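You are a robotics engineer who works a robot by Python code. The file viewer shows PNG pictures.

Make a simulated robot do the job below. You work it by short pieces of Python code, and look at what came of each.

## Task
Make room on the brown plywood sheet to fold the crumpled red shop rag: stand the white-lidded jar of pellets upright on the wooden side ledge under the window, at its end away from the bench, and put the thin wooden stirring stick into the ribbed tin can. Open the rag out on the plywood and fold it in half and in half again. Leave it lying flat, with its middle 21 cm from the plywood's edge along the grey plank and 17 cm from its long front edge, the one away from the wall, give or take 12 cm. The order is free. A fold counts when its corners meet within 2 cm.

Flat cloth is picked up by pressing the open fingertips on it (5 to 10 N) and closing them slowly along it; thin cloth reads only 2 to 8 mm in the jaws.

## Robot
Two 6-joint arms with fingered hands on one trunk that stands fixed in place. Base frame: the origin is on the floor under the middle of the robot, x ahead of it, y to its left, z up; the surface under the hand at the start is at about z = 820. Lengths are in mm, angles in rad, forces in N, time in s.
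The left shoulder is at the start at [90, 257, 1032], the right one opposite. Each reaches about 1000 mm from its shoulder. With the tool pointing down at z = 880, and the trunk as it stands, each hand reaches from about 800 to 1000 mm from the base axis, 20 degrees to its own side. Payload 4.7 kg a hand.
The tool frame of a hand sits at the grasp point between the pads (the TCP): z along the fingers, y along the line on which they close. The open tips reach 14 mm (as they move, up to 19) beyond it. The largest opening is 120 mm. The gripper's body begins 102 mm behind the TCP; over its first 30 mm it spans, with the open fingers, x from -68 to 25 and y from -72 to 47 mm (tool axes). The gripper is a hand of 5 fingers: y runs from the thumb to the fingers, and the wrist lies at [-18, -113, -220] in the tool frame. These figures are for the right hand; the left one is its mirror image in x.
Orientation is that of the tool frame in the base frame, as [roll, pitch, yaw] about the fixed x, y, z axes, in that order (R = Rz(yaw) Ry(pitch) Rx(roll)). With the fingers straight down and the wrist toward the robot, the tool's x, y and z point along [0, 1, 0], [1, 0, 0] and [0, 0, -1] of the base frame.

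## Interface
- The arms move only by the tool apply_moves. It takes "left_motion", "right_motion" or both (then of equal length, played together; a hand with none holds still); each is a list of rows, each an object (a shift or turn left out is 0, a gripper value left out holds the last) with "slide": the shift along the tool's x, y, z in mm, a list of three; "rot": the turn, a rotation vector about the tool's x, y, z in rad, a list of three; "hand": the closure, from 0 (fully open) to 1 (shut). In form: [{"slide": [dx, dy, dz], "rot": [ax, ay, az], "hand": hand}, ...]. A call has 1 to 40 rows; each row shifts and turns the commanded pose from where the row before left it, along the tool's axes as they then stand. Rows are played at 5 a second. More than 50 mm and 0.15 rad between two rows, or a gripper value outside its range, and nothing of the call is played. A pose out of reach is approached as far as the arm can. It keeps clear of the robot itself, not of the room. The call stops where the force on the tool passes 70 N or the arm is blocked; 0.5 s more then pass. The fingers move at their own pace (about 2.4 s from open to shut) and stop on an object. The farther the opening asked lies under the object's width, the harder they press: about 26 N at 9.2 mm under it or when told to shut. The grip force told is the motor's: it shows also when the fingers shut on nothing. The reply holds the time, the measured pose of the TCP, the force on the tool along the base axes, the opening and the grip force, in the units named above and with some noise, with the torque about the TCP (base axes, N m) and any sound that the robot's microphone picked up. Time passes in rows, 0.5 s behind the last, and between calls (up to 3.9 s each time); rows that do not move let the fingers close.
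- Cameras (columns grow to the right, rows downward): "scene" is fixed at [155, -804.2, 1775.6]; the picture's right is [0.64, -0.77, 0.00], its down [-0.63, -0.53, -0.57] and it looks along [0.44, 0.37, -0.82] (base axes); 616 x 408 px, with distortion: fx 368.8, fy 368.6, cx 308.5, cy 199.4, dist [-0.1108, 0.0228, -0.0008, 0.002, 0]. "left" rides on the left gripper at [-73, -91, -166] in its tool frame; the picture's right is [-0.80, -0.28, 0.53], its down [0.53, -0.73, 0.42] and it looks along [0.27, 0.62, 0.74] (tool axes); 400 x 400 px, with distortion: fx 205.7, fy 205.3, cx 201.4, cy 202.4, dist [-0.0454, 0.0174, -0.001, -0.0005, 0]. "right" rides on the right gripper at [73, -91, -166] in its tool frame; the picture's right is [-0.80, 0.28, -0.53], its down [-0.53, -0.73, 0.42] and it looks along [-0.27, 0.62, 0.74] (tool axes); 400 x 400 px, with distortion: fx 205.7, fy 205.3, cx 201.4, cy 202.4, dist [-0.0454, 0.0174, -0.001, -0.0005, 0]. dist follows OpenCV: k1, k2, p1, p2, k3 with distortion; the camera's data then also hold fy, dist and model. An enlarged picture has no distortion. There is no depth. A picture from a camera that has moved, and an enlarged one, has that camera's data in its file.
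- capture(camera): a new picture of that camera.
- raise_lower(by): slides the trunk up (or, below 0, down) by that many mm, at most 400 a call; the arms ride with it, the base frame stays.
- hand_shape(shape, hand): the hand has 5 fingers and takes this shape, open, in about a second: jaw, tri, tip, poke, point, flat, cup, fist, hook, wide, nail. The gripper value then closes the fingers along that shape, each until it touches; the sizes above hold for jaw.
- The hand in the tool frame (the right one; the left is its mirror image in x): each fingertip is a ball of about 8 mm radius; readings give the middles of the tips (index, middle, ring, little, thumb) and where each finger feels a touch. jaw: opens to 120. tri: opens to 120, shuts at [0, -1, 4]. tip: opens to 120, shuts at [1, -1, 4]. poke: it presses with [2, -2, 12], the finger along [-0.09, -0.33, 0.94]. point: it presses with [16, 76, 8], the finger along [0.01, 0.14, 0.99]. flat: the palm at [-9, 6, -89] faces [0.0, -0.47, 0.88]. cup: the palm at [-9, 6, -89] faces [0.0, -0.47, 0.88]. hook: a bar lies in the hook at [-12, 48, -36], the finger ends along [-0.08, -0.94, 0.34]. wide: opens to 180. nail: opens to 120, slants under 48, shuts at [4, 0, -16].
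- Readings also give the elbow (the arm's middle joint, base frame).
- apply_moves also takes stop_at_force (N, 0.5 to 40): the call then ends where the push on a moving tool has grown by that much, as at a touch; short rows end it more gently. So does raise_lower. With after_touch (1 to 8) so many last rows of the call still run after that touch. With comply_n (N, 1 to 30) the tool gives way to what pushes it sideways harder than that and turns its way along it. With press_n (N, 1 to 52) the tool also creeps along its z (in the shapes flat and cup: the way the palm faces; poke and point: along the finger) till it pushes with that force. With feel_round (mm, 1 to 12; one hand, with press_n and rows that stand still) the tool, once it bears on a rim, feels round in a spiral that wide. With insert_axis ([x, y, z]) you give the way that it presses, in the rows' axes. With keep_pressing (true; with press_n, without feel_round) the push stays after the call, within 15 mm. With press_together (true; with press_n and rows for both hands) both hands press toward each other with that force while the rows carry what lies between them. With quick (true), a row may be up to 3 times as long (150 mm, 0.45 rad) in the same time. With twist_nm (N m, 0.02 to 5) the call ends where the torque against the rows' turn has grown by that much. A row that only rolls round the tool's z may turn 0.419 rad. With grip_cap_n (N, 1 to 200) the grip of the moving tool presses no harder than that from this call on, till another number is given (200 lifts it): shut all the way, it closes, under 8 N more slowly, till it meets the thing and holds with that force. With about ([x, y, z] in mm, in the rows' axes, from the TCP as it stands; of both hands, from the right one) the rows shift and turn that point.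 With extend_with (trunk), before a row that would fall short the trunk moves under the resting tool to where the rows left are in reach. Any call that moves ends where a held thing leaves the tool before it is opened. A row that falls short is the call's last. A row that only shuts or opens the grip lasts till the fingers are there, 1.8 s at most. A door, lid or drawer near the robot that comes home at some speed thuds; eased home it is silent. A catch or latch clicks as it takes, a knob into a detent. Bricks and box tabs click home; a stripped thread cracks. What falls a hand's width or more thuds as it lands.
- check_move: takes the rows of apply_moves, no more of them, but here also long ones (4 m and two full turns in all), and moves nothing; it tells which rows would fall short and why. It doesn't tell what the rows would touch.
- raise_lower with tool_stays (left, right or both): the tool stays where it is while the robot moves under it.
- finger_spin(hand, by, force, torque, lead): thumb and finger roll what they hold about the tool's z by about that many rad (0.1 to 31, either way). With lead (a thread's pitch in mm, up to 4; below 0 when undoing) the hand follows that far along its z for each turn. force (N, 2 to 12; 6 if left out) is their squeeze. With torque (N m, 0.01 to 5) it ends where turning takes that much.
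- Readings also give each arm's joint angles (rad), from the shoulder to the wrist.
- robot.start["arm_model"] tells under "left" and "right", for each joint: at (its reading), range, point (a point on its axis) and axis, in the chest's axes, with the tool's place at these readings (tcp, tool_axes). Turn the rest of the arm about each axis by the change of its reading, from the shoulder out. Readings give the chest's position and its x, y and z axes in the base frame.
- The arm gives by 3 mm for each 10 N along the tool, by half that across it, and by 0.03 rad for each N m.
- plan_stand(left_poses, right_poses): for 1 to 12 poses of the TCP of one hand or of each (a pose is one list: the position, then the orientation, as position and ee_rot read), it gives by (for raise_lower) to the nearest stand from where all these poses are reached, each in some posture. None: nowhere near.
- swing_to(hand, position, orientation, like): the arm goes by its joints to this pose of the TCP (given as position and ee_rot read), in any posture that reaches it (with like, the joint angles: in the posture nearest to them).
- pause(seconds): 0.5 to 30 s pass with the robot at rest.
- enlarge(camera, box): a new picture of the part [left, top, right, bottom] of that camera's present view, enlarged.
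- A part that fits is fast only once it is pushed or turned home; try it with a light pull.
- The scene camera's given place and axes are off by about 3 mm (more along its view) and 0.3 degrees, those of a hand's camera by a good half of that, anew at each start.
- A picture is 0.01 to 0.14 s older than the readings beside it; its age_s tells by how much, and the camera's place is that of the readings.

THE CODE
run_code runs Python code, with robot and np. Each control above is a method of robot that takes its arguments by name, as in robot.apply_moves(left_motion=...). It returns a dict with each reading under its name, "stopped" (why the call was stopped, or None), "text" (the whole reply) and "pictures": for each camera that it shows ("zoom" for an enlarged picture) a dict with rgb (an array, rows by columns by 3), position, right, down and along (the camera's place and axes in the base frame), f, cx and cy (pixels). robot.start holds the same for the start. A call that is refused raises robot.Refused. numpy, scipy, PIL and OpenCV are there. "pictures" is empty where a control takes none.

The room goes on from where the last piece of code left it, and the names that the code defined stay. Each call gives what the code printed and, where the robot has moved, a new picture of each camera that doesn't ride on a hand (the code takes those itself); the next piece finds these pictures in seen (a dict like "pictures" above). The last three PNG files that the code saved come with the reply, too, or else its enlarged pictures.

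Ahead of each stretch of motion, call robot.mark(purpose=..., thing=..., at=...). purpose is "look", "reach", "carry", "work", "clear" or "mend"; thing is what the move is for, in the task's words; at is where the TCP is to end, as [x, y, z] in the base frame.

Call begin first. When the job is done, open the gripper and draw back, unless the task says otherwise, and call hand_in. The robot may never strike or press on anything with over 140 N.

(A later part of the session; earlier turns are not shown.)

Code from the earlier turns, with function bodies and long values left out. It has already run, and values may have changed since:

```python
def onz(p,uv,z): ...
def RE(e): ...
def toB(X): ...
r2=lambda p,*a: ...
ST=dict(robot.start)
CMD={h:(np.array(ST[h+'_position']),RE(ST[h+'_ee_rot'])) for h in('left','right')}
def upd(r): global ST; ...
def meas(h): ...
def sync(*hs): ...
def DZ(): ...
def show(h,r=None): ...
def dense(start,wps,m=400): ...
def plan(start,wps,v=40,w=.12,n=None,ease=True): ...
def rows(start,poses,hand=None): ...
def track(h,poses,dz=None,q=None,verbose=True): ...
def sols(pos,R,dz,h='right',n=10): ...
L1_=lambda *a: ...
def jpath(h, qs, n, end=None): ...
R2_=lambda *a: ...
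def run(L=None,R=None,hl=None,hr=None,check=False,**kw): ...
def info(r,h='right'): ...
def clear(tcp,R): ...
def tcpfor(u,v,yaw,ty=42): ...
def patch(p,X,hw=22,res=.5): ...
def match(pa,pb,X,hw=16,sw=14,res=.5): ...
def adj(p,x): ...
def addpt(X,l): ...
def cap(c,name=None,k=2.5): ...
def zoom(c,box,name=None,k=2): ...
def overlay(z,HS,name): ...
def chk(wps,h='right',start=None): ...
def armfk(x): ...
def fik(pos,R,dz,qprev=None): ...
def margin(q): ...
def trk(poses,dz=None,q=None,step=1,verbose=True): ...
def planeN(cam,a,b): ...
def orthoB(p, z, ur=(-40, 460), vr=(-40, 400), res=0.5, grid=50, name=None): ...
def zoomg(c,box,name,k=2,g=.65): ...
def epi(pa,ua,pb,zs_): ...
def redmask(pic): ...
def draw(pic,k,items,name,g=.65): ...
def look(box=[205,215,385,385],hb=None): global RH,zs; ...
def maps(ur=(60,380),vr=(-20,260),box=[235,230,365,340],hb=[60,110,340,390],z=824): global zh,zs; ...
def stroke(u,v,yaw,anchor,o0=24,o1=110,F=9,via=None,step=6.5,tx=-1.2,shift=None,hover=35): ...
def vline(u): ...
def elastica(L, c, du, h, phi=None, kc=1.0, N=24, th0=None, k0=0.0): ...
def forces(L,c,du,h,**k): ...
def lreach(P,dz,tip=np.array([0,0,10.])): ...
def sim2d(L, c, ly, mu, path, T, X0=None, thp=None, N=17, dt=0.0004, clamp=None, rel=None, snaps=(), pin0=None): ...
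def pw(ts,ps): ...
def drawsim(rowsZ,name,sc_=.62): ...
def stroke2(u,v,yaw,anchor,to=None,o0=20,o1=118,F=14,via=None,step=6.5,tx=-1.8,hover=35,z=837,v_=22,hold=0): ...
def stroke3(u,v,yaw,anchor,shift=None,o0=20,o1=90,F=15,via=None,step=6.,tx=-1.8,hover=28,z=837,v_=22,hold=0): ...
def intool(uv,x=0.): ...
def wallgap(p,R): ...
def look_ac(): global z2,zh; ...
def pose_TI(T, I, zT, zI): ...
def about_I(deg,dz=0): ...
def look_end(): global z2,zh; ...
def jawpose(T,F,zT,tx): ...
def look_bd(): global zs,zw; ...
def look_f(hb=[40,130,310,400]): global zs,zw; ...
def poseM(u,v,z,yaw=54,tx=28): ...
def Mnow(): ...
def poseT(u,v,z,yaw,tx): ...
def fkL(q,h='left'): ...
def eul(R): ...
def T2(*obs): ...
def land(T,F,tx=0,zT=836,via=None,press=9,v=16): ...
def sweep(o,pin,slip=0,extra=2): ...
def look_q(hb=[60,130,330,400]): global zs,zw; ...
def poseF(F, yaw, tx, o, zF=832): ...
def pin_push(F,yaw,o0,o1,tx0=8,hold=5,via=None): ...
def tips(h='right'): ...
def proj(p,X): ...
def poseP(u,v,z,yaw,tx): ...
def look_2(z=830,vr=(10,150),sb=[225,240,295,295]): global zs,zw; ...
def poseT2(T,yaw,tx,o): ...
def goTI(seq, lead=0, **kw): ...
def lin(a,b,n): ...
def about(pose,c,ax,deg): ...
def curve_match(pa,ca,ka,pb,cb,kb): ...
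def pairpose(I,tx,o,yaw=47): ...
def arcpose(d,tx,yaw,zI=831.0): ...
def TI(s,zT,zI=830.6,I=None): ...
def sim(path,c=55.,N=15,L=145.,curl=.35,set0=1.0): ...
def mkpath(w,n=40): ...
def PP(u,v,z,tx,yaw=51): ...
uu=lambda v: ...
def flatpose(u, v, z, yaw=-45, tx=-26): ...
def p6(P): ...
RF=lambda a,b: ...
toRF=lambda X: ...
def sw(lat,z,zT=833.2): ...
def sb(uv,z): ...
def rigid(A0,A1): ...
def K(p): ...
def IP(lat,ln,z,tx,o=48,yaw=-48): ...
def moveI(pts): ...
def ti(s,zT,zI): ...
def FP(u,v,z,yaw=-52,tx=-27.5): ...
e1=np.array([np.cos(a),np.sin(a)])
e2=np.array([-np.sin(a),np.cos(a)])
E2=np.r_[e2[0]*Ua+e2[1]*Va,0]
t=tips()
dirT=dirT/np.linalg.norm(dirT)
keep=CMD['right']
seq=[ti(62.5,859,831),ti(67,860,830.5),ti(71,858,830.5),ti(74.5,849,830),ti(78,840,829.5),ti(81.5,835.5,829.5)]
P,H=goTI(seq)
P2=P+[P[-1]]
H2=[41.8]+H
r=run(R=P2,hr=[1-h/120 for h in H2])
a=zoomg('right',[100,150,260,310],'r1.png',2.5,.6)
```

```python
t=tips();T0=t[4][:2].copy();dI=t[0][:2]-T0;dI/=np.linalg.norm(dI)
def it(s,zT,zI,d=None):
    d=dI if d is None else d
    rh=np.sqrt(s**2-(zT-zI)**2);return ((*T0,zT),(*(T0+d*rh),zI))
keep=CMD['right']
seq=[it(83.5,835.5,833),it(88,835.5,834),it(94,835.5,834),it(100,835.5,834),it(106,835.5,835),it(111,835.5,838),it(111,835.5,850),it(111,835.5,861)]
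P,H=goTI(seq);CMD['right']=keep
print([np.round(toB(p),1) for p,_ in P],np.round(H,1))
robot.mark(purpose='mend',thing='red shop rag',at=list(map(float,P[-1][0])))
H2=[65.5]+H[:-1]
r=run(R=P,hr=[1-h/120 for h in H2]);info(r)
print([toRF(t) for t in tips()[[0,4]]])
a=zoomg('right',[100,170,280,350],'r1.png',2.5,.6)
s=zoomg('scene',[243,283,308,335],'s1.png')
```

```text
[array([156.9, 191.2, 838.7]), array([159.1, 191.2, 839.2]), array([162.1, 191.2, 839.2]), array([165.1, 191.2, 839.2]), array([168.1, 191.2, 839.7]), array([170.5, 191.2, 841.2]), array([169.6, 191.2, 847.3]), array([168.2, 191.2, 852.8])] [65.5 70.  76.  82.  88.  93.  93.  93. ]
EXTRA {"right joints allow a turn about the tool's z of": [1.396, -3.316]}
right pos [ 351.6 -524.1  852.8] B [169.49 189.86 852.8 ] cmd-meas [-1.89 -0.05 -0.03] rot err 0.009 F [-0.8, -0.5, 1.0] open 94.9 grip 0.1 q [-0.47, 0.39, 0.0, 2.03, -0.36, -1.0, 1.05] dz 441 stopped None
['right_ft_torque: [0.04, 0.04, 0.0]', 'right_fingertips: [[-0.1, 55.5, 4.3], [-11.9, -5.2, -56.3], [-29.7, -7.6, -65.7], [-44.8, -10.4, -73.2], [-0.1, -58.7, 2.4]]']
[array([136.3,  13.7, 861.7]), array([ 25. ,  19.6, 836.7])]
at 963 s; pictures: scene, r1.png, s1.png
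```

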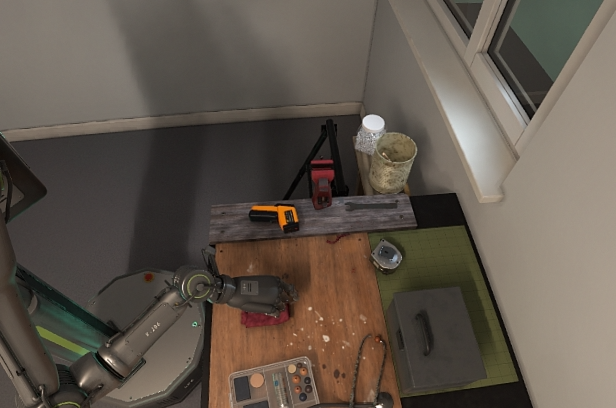

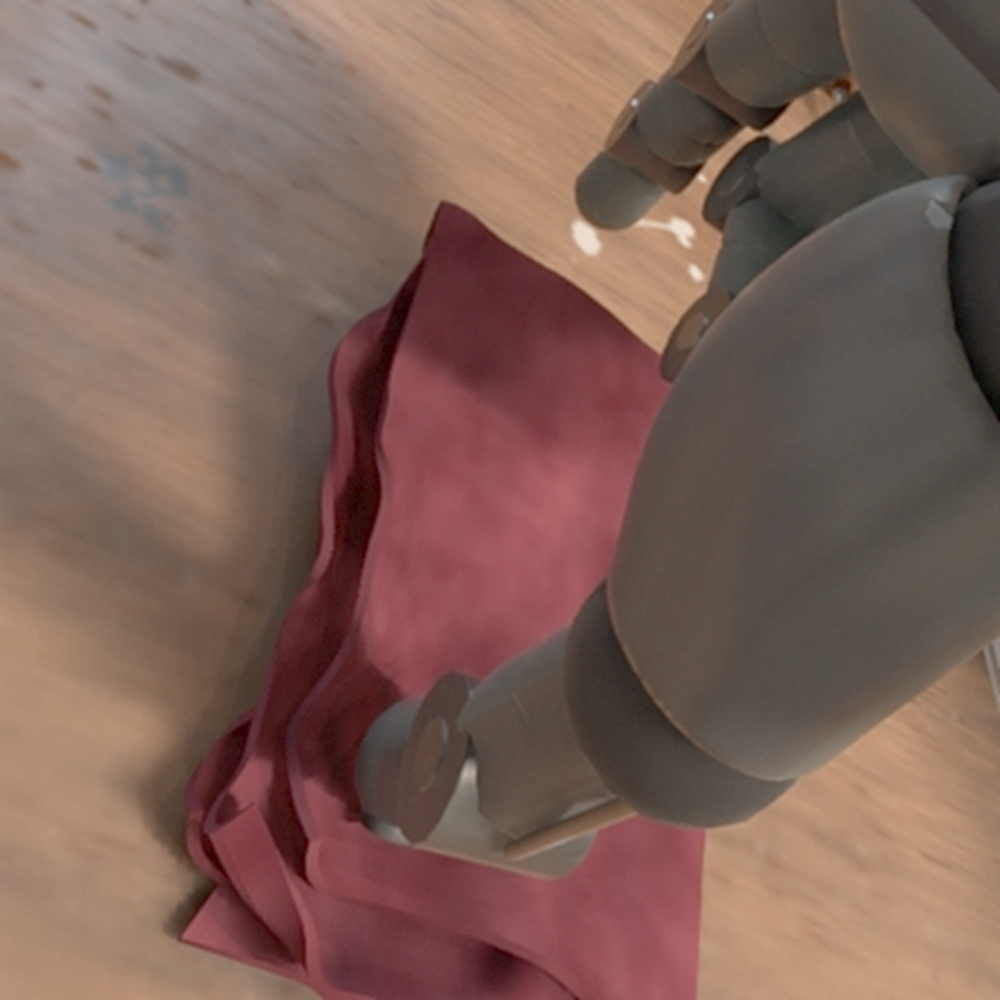

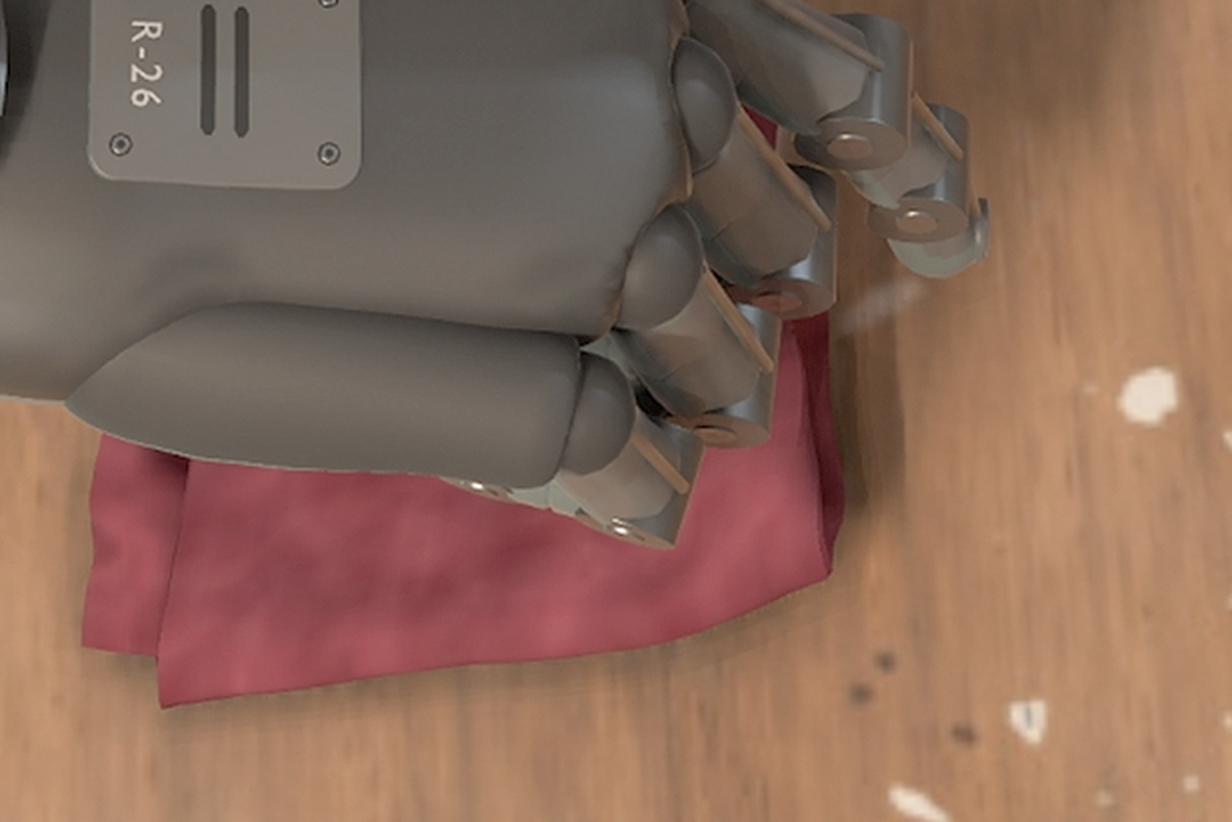

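```python
for n,uv,zs in [('D',(181,939),(824,829)),('C',(318,841),(842,848)),('A',(252,804),(840,846)),('HR',(443,202),(842,850,858))]:
    print(n,[toRF(toB(onz(a,np.array(uv)/2.5,z))) for z in zs])
for uv,zs in [((830,320),(826,832)),((843,500),(826,832)),((795,335),(842,850,858)),((775,130),(842,850,858)),((828,575),(828,835)),((163,708),(826,832))]:
    print(uv,[toRF(toB(onz(s,np.array(uv)/2,z))) for z in zs])
s2=zoomg('scene',[275,283,300,308],'s2.png',2,.6)
```

```text
D [array([ -4.8,  -1.2, 824. ]), array([ -6.1,  -2.7, 829. ])]
C [array([  5.9,   5.5, 842. ]), array([  3.6,   3.3, 848. ])]
A [array([  7.,  -4., 840.]), array([  4.8,  -5.8, 846. ])]
HR [array([123.8, -14.2, 842. ]), array([114.5, -16.1, 850. ]), array([105.2, -18.1, 858. ])]
(830, 320) [array([114.2,  16.2, 826. ]), array([114.5,  18.3, 832. ])]
(843, 500) [array([116.3,  47.5, 826. ]), array([116.5,  49.4, 832. ])]
(795, 335) [array([109. ,  24.2, 842. ]), array([109.4,  27. , 850. ]), array([109.8,  29.7, 858. ])]
(775, 130) [array([105.5, -12.2, 842. ]), array([106. ,  -9.1, 850. ]), array([106.4,  -6. , 858. ])]
(828, 575) [array([113.8,  60.6, 828. ]), array([114.1,  62.7, 835. ])]
(163, 708) [array([  2.9,  78. , 826. ]), array([  3.9,  79.7, 832. ])]
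at 963 s; pictures: s2.png
```

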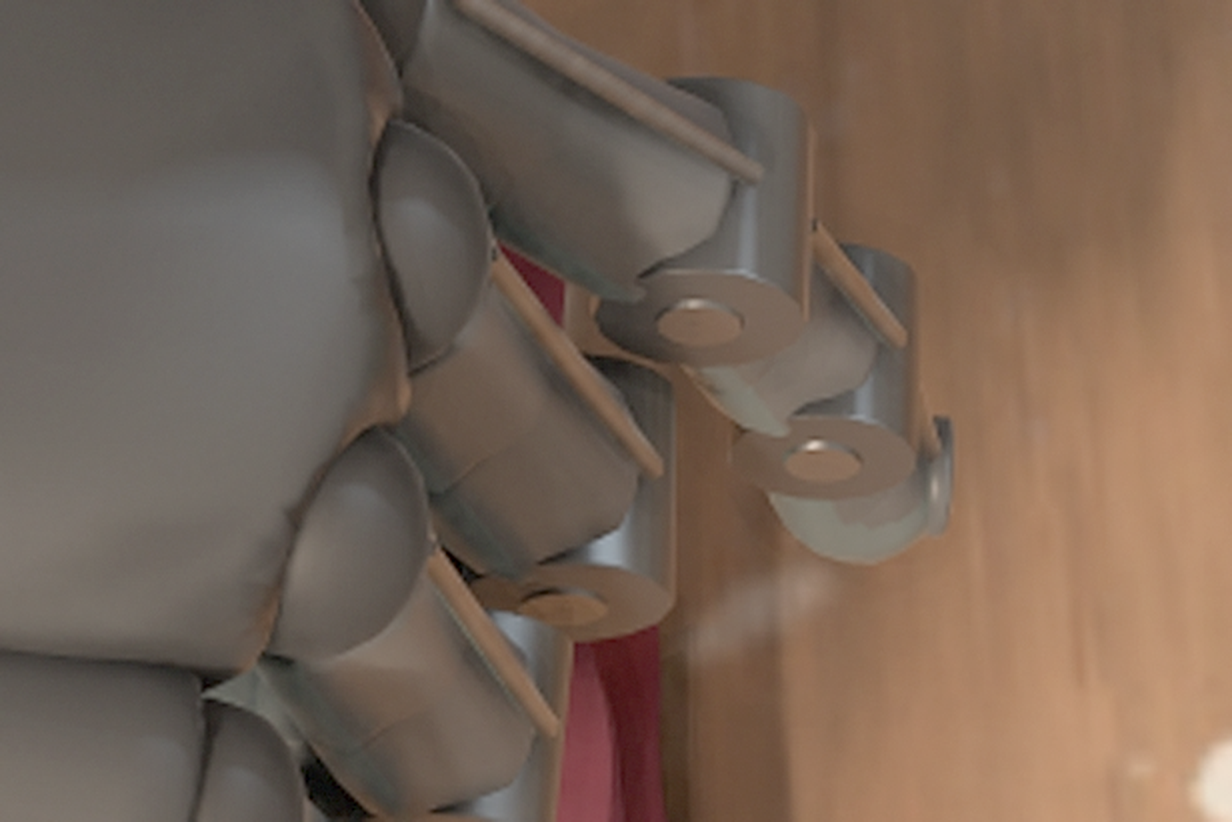

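```python
t=tips();T0=t[4][:2].copy()
def dd(deg): 
    a_=np.radians(deg);return np.cos(a_)*e1+np.sin(a_)*e2
keep=CMD['right']
seq=[it(113,835.3,871,dd(-4)),it(107,835,873,dd(-6)),it(100,835,873,dd(-8)),it(93,835,873,dd(-10)),it(86,835,872,dd(-12)),it(80,835,871,dd(-14)),it(78,835,868,dd(-15))]
P,H=goTI(seq);CMD['right']=keep
print([np.round(toB(p),1) for p,_ in P],np.round(H,1),toRF(np.array(seq[-1][1])))
if run(R=P,check=True):
    robot.mark(purpose='mend',thing='red shop rag',at=list(map(float,P[-1][0])))
    H2=[95]+H[:-1];H2[-1]=H[-1]
    r=run(R=P,hr=[1-h/120 for h in H2]);info(r)
    print([toRF(t) for t in tips()[[0,4]]])
    a=zoomg('right',[100,150,280,330],'r1.png',2.5,.6)
    s=zoomg('scene',[243,283,308,335],'s1.png')
```

```text
[array([167. , 188.9, 856.8]), array([163.2, 187.3, 857.6]), array([159.2, 185.9, 857.6]), array([155.2, 184.8, 857.5]), array([151.3, 183.9, 857. ]), array([148. , 183.2, 856.5]), array([147.6, 182.7, 855. ])] [95. 89. 82. 75. 68. 62. 60.] [ 93.2   1.3 868. ]
every row is in reach
EXTRA {"right joints allow a turn about the tool's z of": [2.094, -0.698]}
right pos [ 342.8 -504.3  854.8] B [149.27 182.08 854.8 ] cmd-meas [-1.63  0.75  0.23] rot err 0.009 F [1.2, 0.0, 0.0] open 50.7 grip 0.1 q [-0.58, 0.32, 0.0, 1.98, -0.63, -0.59, 1.12] dz 441 stopped None
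['right_ft_torque: [-0.02, 0.0, -0.03]', 'right_fingertips: [[1.2, 29.8, 4.2], [-10.3, -5.2, -57.7], [-30.2, -9.3, -67.9], [-42.9, -10.0, -74.7], [1.9, -31.9, 3.3]]']
[array([ 88.2,   1.1, 863.8]), array([ 33.8,  15.2, 838.1])]
at 966 s; pictures: scene, r1.png, s1.png
```

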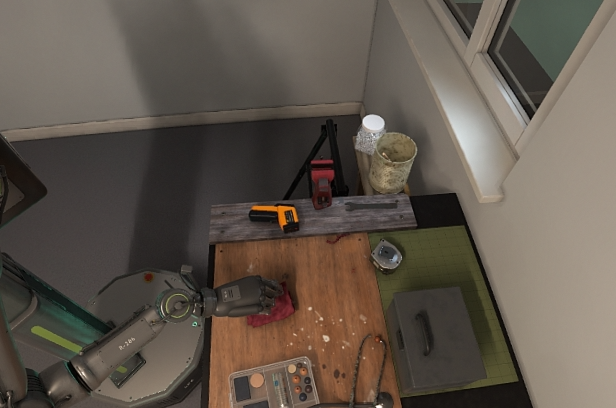

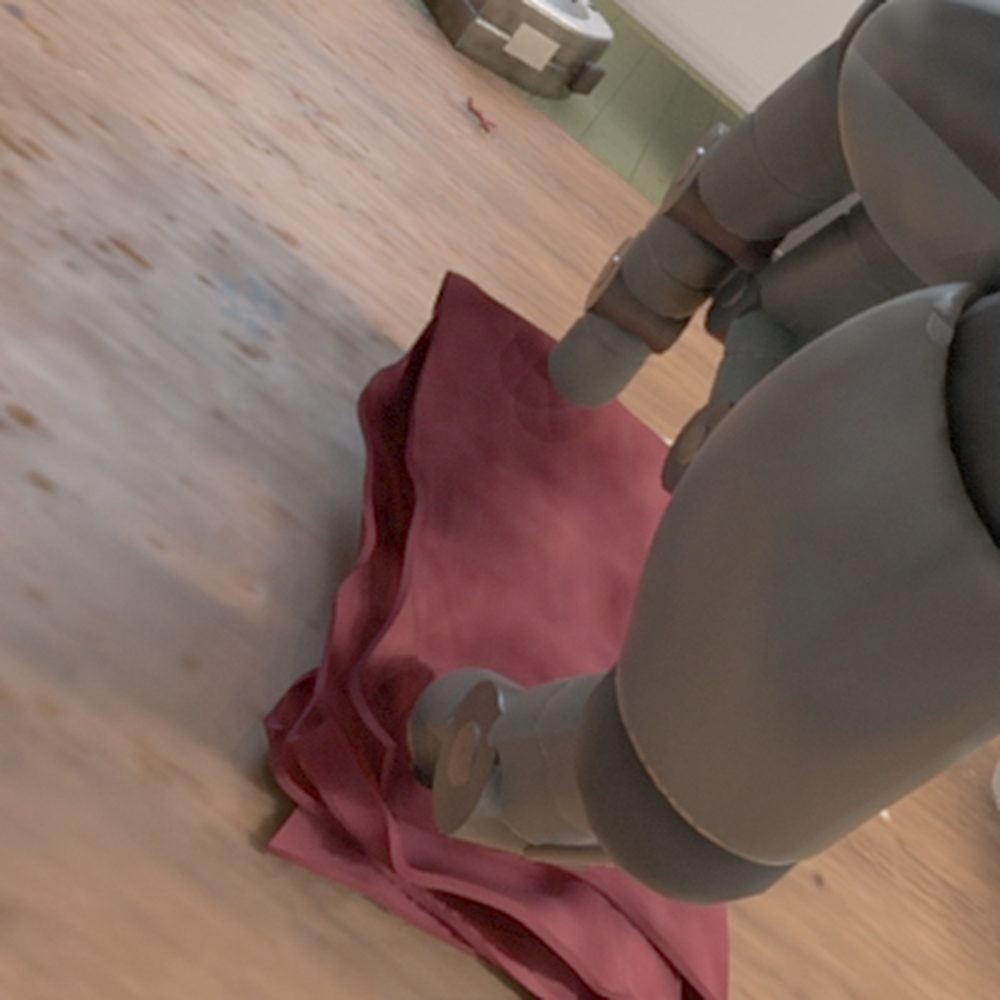

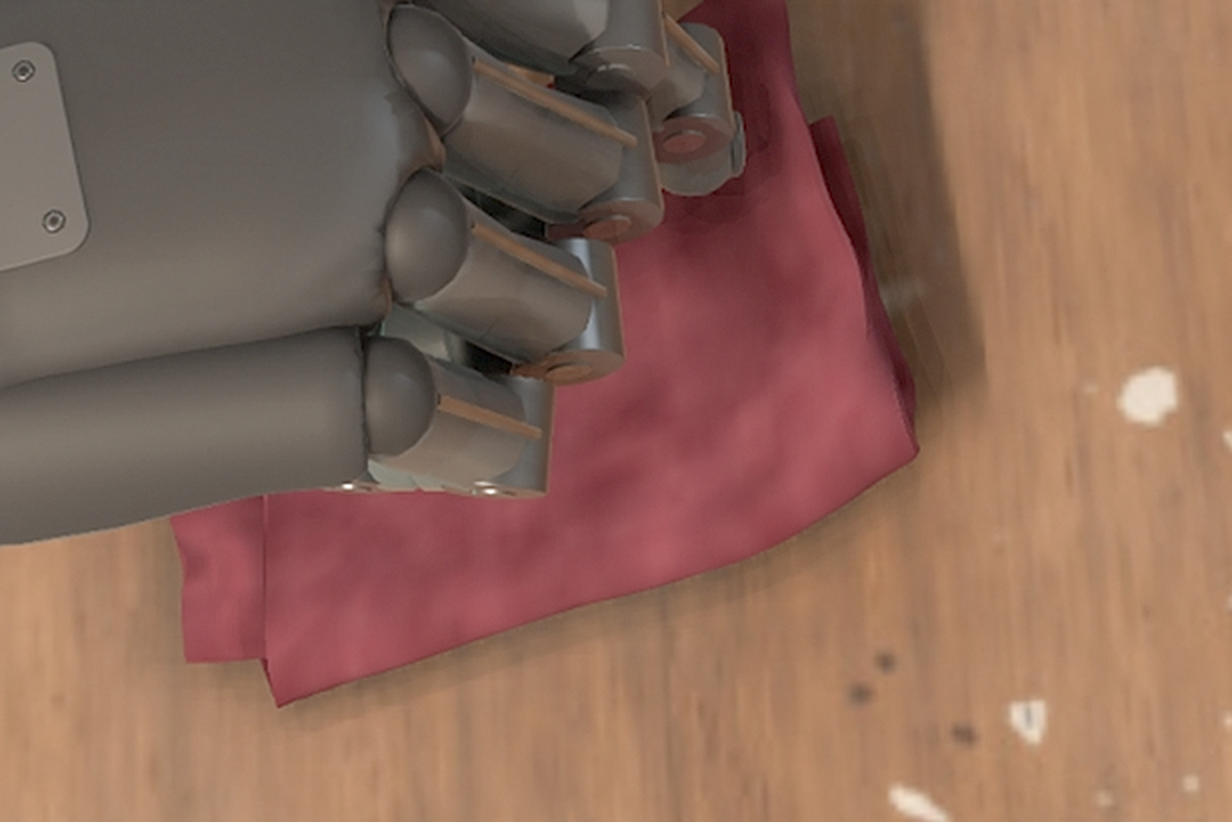

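```python
b=zoomg('right',[135,255,205,325],'r2.png',2.5,.55)
s2=zoomg('scene',[272,272,307,307],'s2.png',2,.6)
print(s2['rgb'].shape, ST.get('right_gripper_opening'), [k for k in ST if 'right' in k])
```

```text
(411, 616, 3) None ['right_position', 'right_ee_rot', 'right_force', 'right_ft_torque', 'right_opening', 'right_grasp_force', 'right_shape', 'right_fingertips', 'right_joint angles', 'right_elbow', 'right hand out of reach, approached as far as the arm can', "right joints allow a turn about the tool's z of", 'right_mean force', 'right_touch', 'stopped in row 8 (right hand)', 'stopped in row 21 (right hand)', 'stopped in row 6 (right hand)']
at 966 s; pictures: r2.png, s2.png
```

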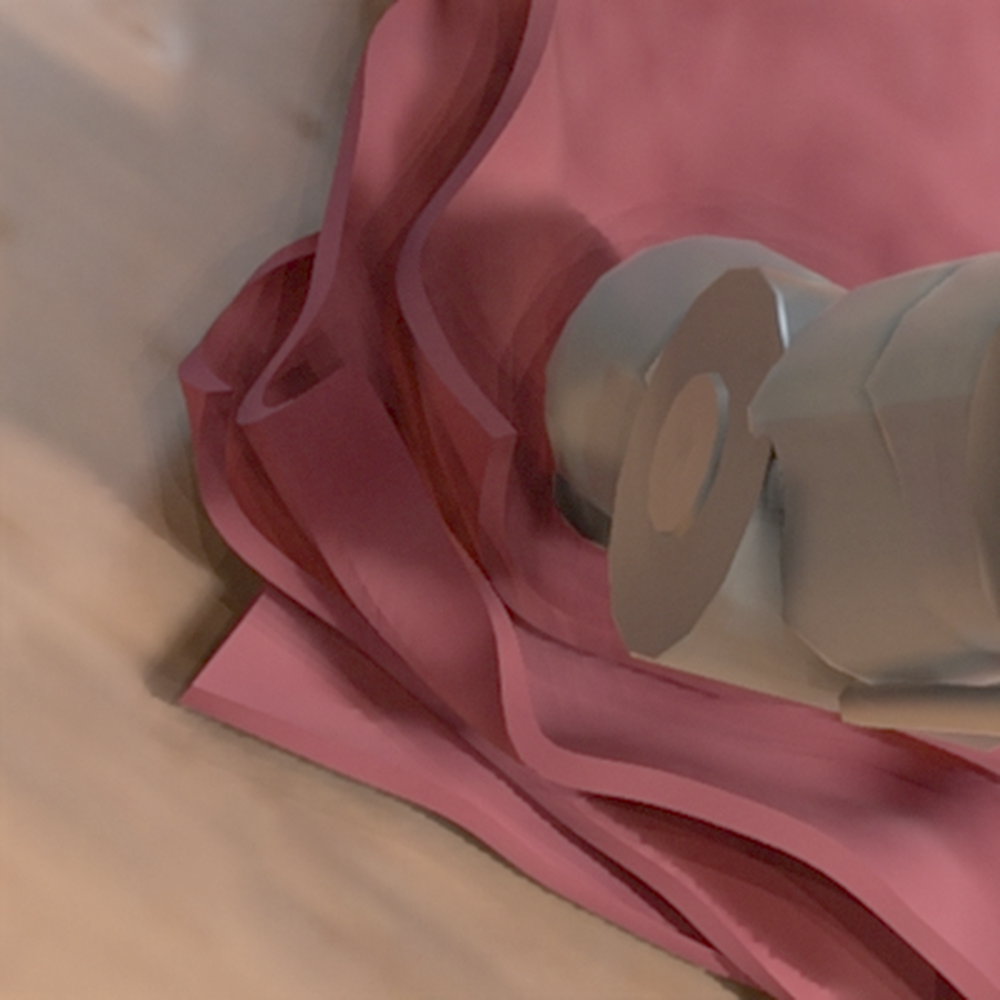

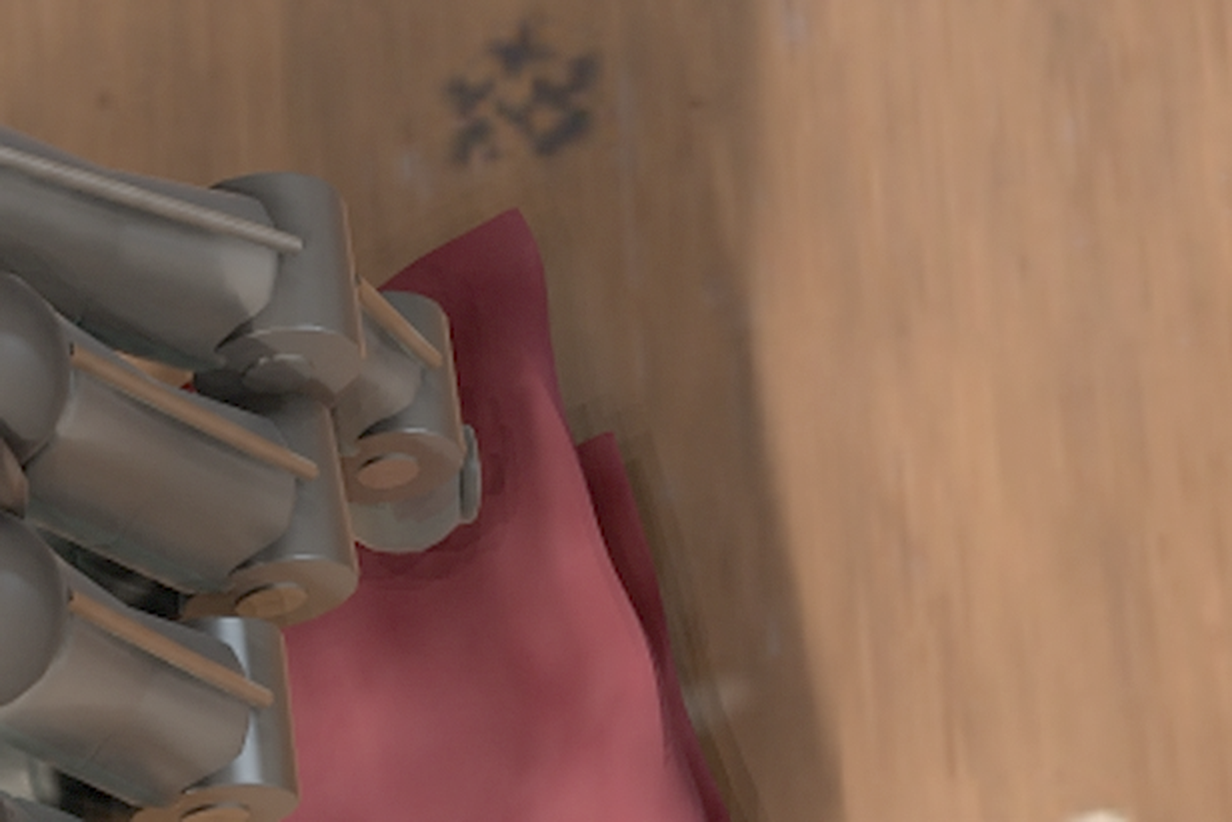

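```python
HRx,e=T2((a,(449,271),2.5),(s2,(516,210),2));print('HR',HRx,toRF(HRx),e)
for z in (826,832,838): X=toB(onz(s2,np.array((611,433))/2,z));print('HL',np.round(X,1),toRF(X))
for n,uv,zs in [('D',(180,703),(823,826,829)),('C',(514,435),(842,846,850)),('A',(350,368),(840,846)),('B',(228,390),(836,842))]:
    print(n,[toRF(toB(onz(b,np.array(uv)/2.5,z))) for z in zs])
for uv in [(918,453),(279,707),(187,662)]: print(toRF(toB(onz(s,np.array(uv)/2,830))))
print(np.round(toB(b['position']),1))
```

```text
HR [195.9 139.7 858. ] [105.1 -34.9 858. ] [0.2, 0.2]
HL [204.6 154.7 826. ] [114.6 -20.4 826. ]
HL [204.7 157.1 832. ] [114.8 -18.1 832. ]
HL [204.9 159.4 838. ] [115.1 -15.7 838. ]
D [array([ -1.5,   2.2, 823. ]), array([ -3.8,   1.7, 826. ]), array([ -6.1,   1.2, 829. ])]
C [array([  9.7,   7.3, 842. ]), array([  5.8,   6.4, 846. ]), array([  1.9,   5.4, 850. ])]
A [array([  7.9,  -2.2, 840. ]), array([  2.3,  -3.2, 846. ])]
B [array([  5.1,  -6.8, 836. ]), array([ -0.2,  -7.5, 842. ])]
[129.2  41.2 830. ]
[ 22.8  79.7 830. ]
[  7.1  71.8 830. ]
[-19.5 141.5 964.9]
at 966 s; pictures: none, as the robot has not moved
```

```python
r=upd(robot.pause(seconds=0.5));print(r['text'][:1500])
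print([toRF(t) for t in tips()[[0,4]]])
```

```text
t: 966.3
left_position: [699.6, -123.1, 1642.0]
left_ee_rot: [-3.139, -0.003, 1.572]
left_force: [-0.7, -0.1, 0.0]
left_mean force: [0.19, -0.05, 0.26]
left_ft_torque: [0.0, -0.02, -0.01]
left_opening: 119.5
left_grasp_force: 0.1
left_shape: jaw
left_fingertips: [[-7.0, 68.3, 4.0], [12.7, 67.6, 5.2], [33.5, 69.1, 0.0], [50.8, 66.8, -21.8], [0.5, -69.4, 3.3]]
left_joint angles: [2.002, -0.038, 0.0, 0.756, 0.164, -2.019, 0.586]
left_elbow: [441.1, 66.9, 1620.1]
right_position: [341.3, -502.9, 855.7]
right_ee_rot: [2.694, 0.009, 0.996]
right_force: [1.3, -0.6, 2.5]
right_mean force: [0.75, -0.46, 2.09]
right_ft_torque: [0.04, 0.05, -0.01]
right_opening: 59.0
right_grasp_force: 0.1
right_shape: tip
right_fingertips: [[0.5, 37.8, 5.6], [-10.8, -4.4, -55.6], [-29.6, -8.9, -65.8], [-43.7, -10.2, -73.4], [-0.1, -38.5, 4.2]]
right_joint angles: [-0.586, 0.319, 0.0, 1.986, -0.628, -0.592, 1.115]
right_elbow: [-151.6, -385.7, 1090.3]
trunk travel left (down, up): [-919.0, 21.0]
chest position: [3.7, -2.9, 1442.7]
chest axes: [[1.0, 0.0001, -0.0026], [0.0, 1.0, 0.0019], [0.0026, -0.0019, 1.0]]
[array([ 93.8,  -0.1, 867. ]), array([ 27. ,  18.8, 835.3])]
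at 966 s; pictures: scene
```

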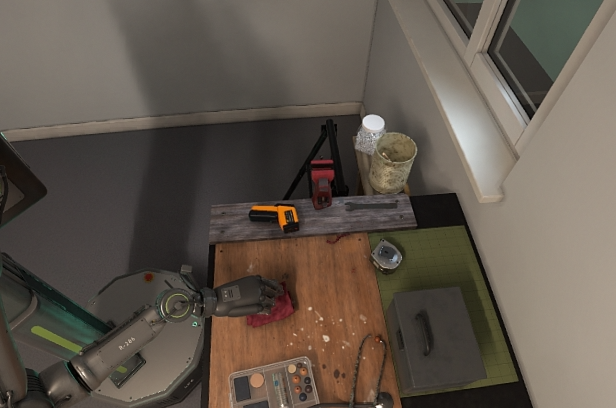

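```python
a=zoomg('right',[100,150,280,330],'r1.png',2.5,.6)
b=zoomg('right',[130,260,200,330],'r2.png',2.5,.55)
s=zoomg('scene',[240,275,312,335],'s1.png',2,.6)
```

```text
at 966 s; pictures: r1.png, r2.png, s1.png
```

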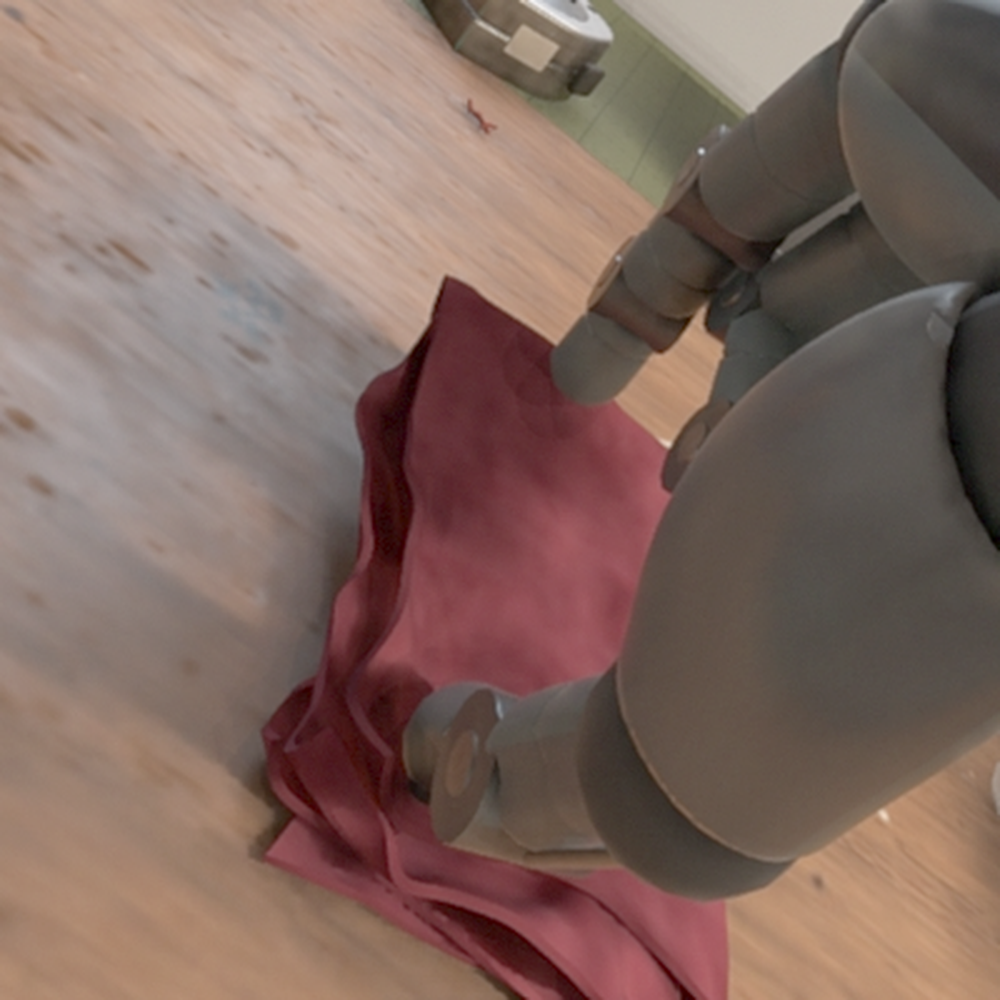

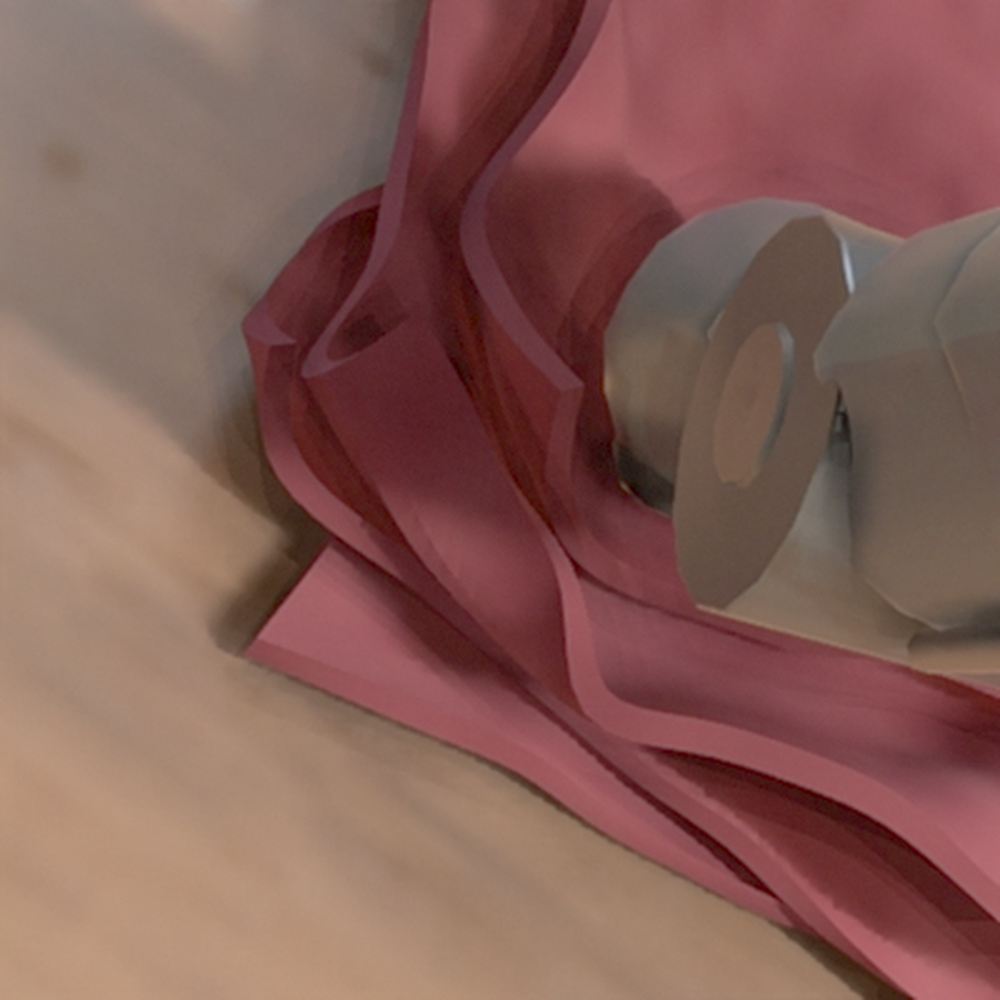

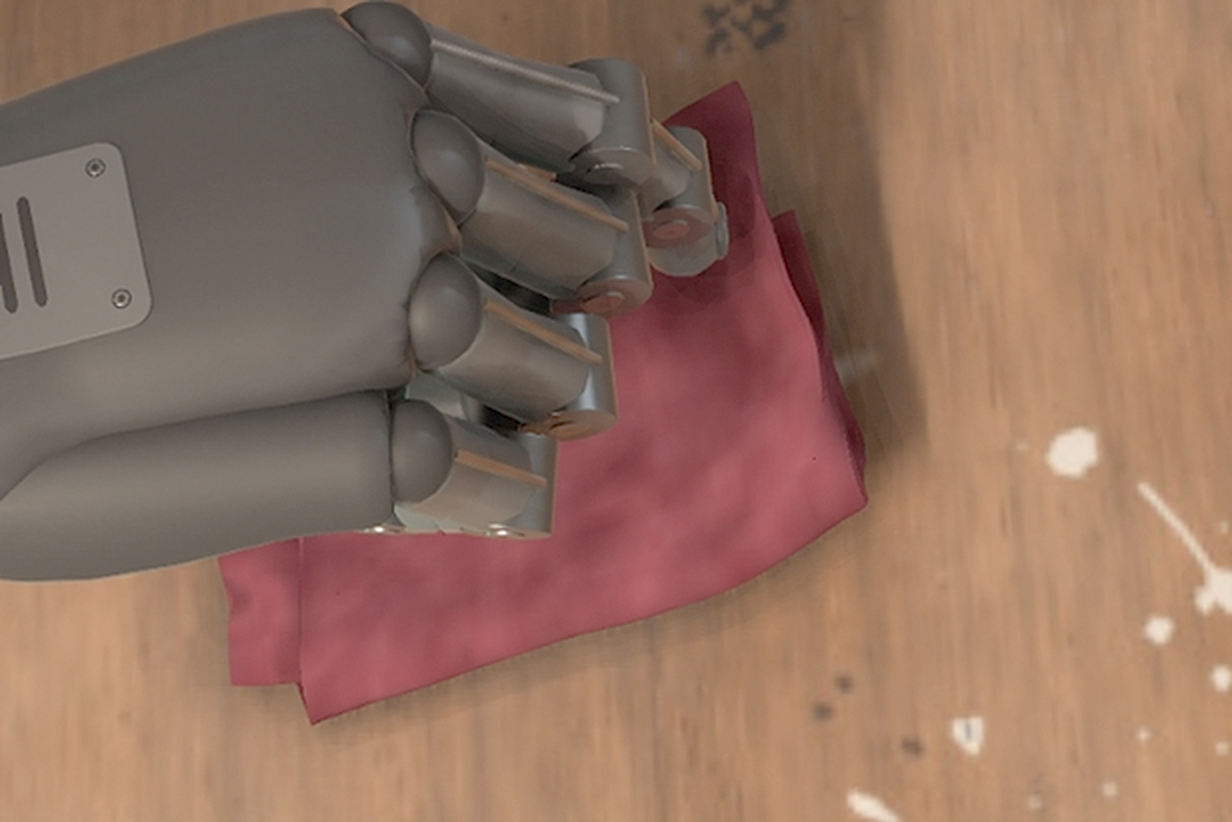

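```python
from scipy.spatial.transform import Rotation as Rot_
def pivot_rows(steps,o_new,zT):
    p,R=meas('right');ft=np.array(ST['right_fingertips'])
    c=p+R@ft[4];c[2]=zT
    do=o_new-ST['right_opening']
    tT=ft[4]+[0,-do/2,0];tIx=ft[0]+[0,do/2,0]
    out=[]
    for zI,roll in steps:
        w=R@(tIx-tT);h=np.array([w[0],w[1],0]);h/=np.linalg.norm(h)
        side=np.cross([0,0,1],h)   # left of thumb->index
        sgn=np.sign(side@E2)
        if roll:
            R=Rot_.from_rotvec(np.cross([0,0,1],side*sgn)*roll).as_matrix()@R
            w=R@(tIx-tT);h=np.array([w[0],w[1],0]);h/=np.linalg.norm(h);side=np.cross([0,0,1],h)
        L=np.linalg.norm(w);da=np.arcsin(w[2]/L)-np.arcsin((zI-zT)/L)
        R=Rot_.from_rotvec(side*da).as_matrix()@R
        out.append((c-R@tT,R));print(toRF(toB(c+R@(tIx-tT))),end=' ')
    print();return out
P=pivot_rows([(860,0),(856,.11),(852,.11),(847,.08),(840,0),(835,0),(833,0)],63,834)
print(np.round(toB(CMD['right'][0]),1),[np.round(toB(p),1) for p,_ in P])
run(R=P,check=True)
```

```text
[100.2  -1.8 860. ] [102.1   0.6 856. ] [103.6   2.8 852. ] [104.9   4.  847. ] [105.7   3.8 840. ] [105.9   3.8 835. ] [105.9   3.8 833. ] 
[147.6 182.7 855. ] [array([150.9, 181.3, 851.7]), array([152.1, 183.1, 849.7]), array([153.2, 184.7, 847.7]), array([154.1, 185.6, 845.1]), array([154.9, 185.5, 841.6]), array([155.3, 185.5, 839.1]), array([155.4, 185.4, 838.1])]
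every row is in reach
at 966 s; pictures: scene
```

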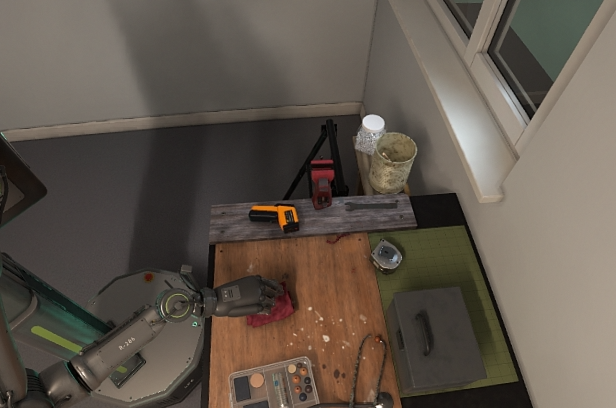

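```python
robot.mark(purpose='work',thing='red shop rag',at=list(map(float,P[-1][0])))
r=run(R=P,hr=[1-63.5/120]*len(P));info(r)
print([toRF(t) for t in tips()[[0,4]]])
a=zoomg('right',[100,150,280,330],'r1.png',2.5,.6)
s=zoomg('scene',[240,275,312,335],'s1.png',2,.6)
```

```text
EXTRA {"right joints allow a turn about the tool's z of": [1.92, -0.349]}
right pos [ 345.5 -511.   839.6] B [155.92 184.91 839.6 ] cmd-meas [-0.72 -0.05 -1.48] rot err 0.007 F [0.6, -1.4, 2.0] open 61.7 grip 5.6 q [-0.52, 0.63, 0.0, 1.94, 0.25, -0.74, 1.01] dz 441 stopped None
['right_ft_torque: [-0.04, -0.08, -0.01]', 'right_fingertips: [[0.5, 37.8, 5.6], [-11.6, -3.7, -57.3], [-30.1, -8.4, -66.0], [-43.4, -9.8, -73.8], [1.1, -41.0, 4.4]]']
[array([104.4,   3.7, 834.3]), array([ 26.7,  17. , 835.9])]
at 969 s; pictures: scene, r1.png, s1.png
```

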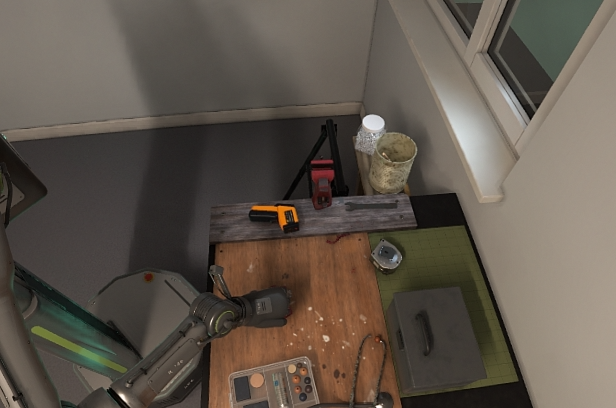

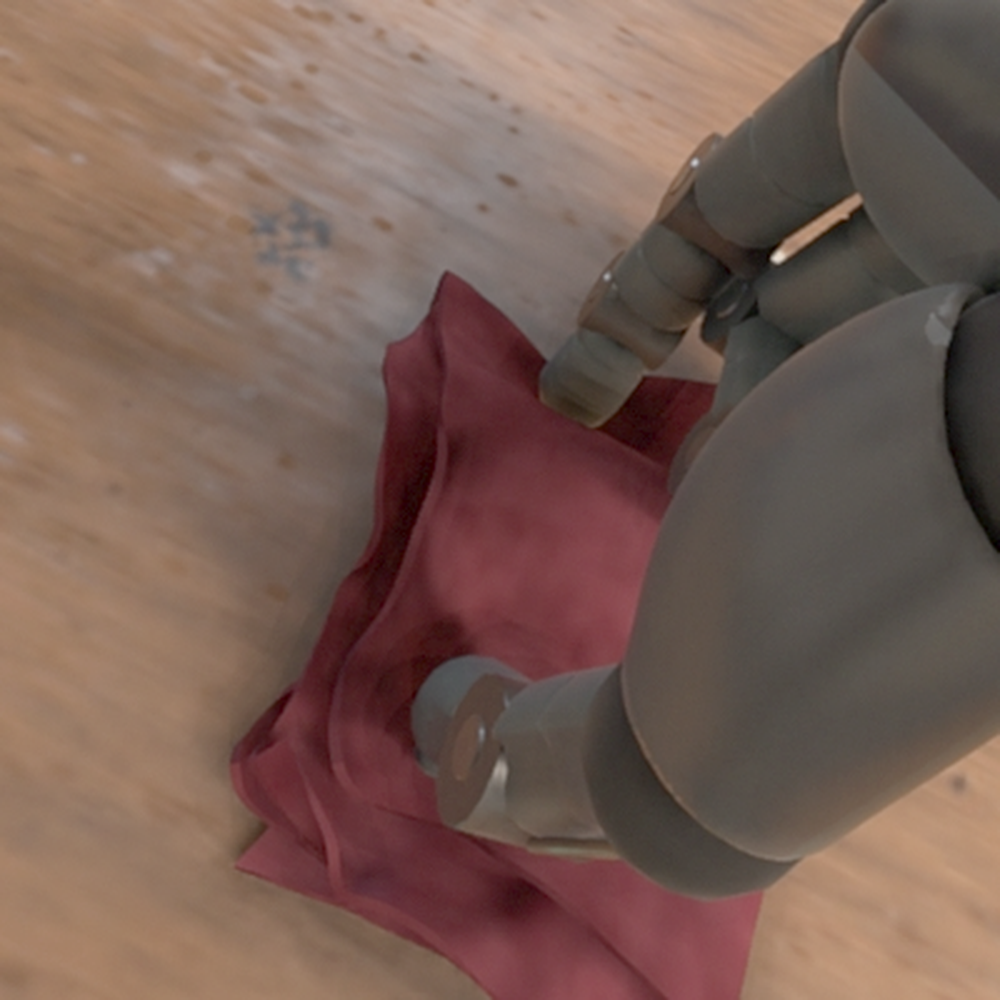

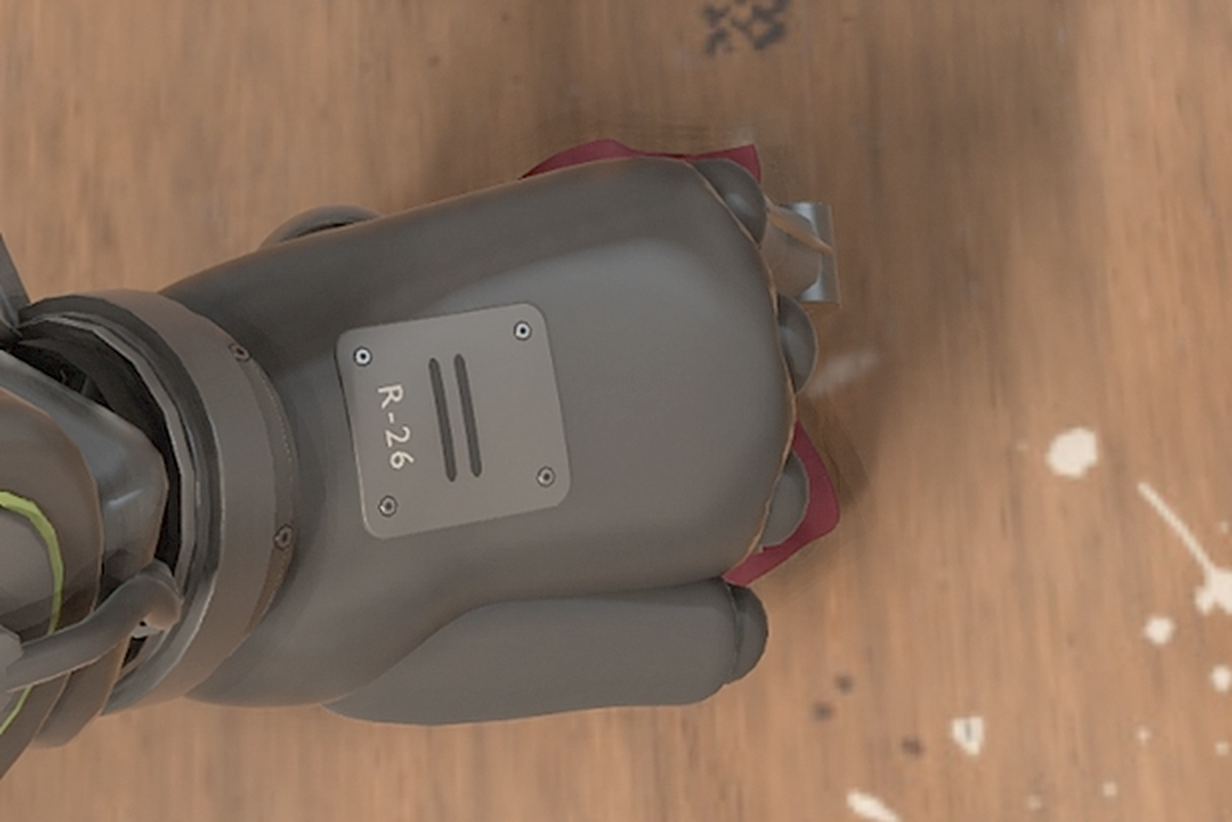

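```python
HRx,e=T2((a,(447,270),2.5),(s,(752,145),2));print('HR',HRx,toRF(HRx),e)
a2=zoomg('right',[100,150,280,330],'r1.png',2.5,.6)
b=zoomg('right',[130,255,200,325],'r2.png',2.5,.55)
c=zoomg('right',[160,185,240,265],'r3.png',2.5,.5)
```

```text
HR [196.6 144.1 836.2] [106.  -30.6 836.2] [0.2, 0.2]
at 969 s; pictures: r1.png, r2.png, r3.png
```

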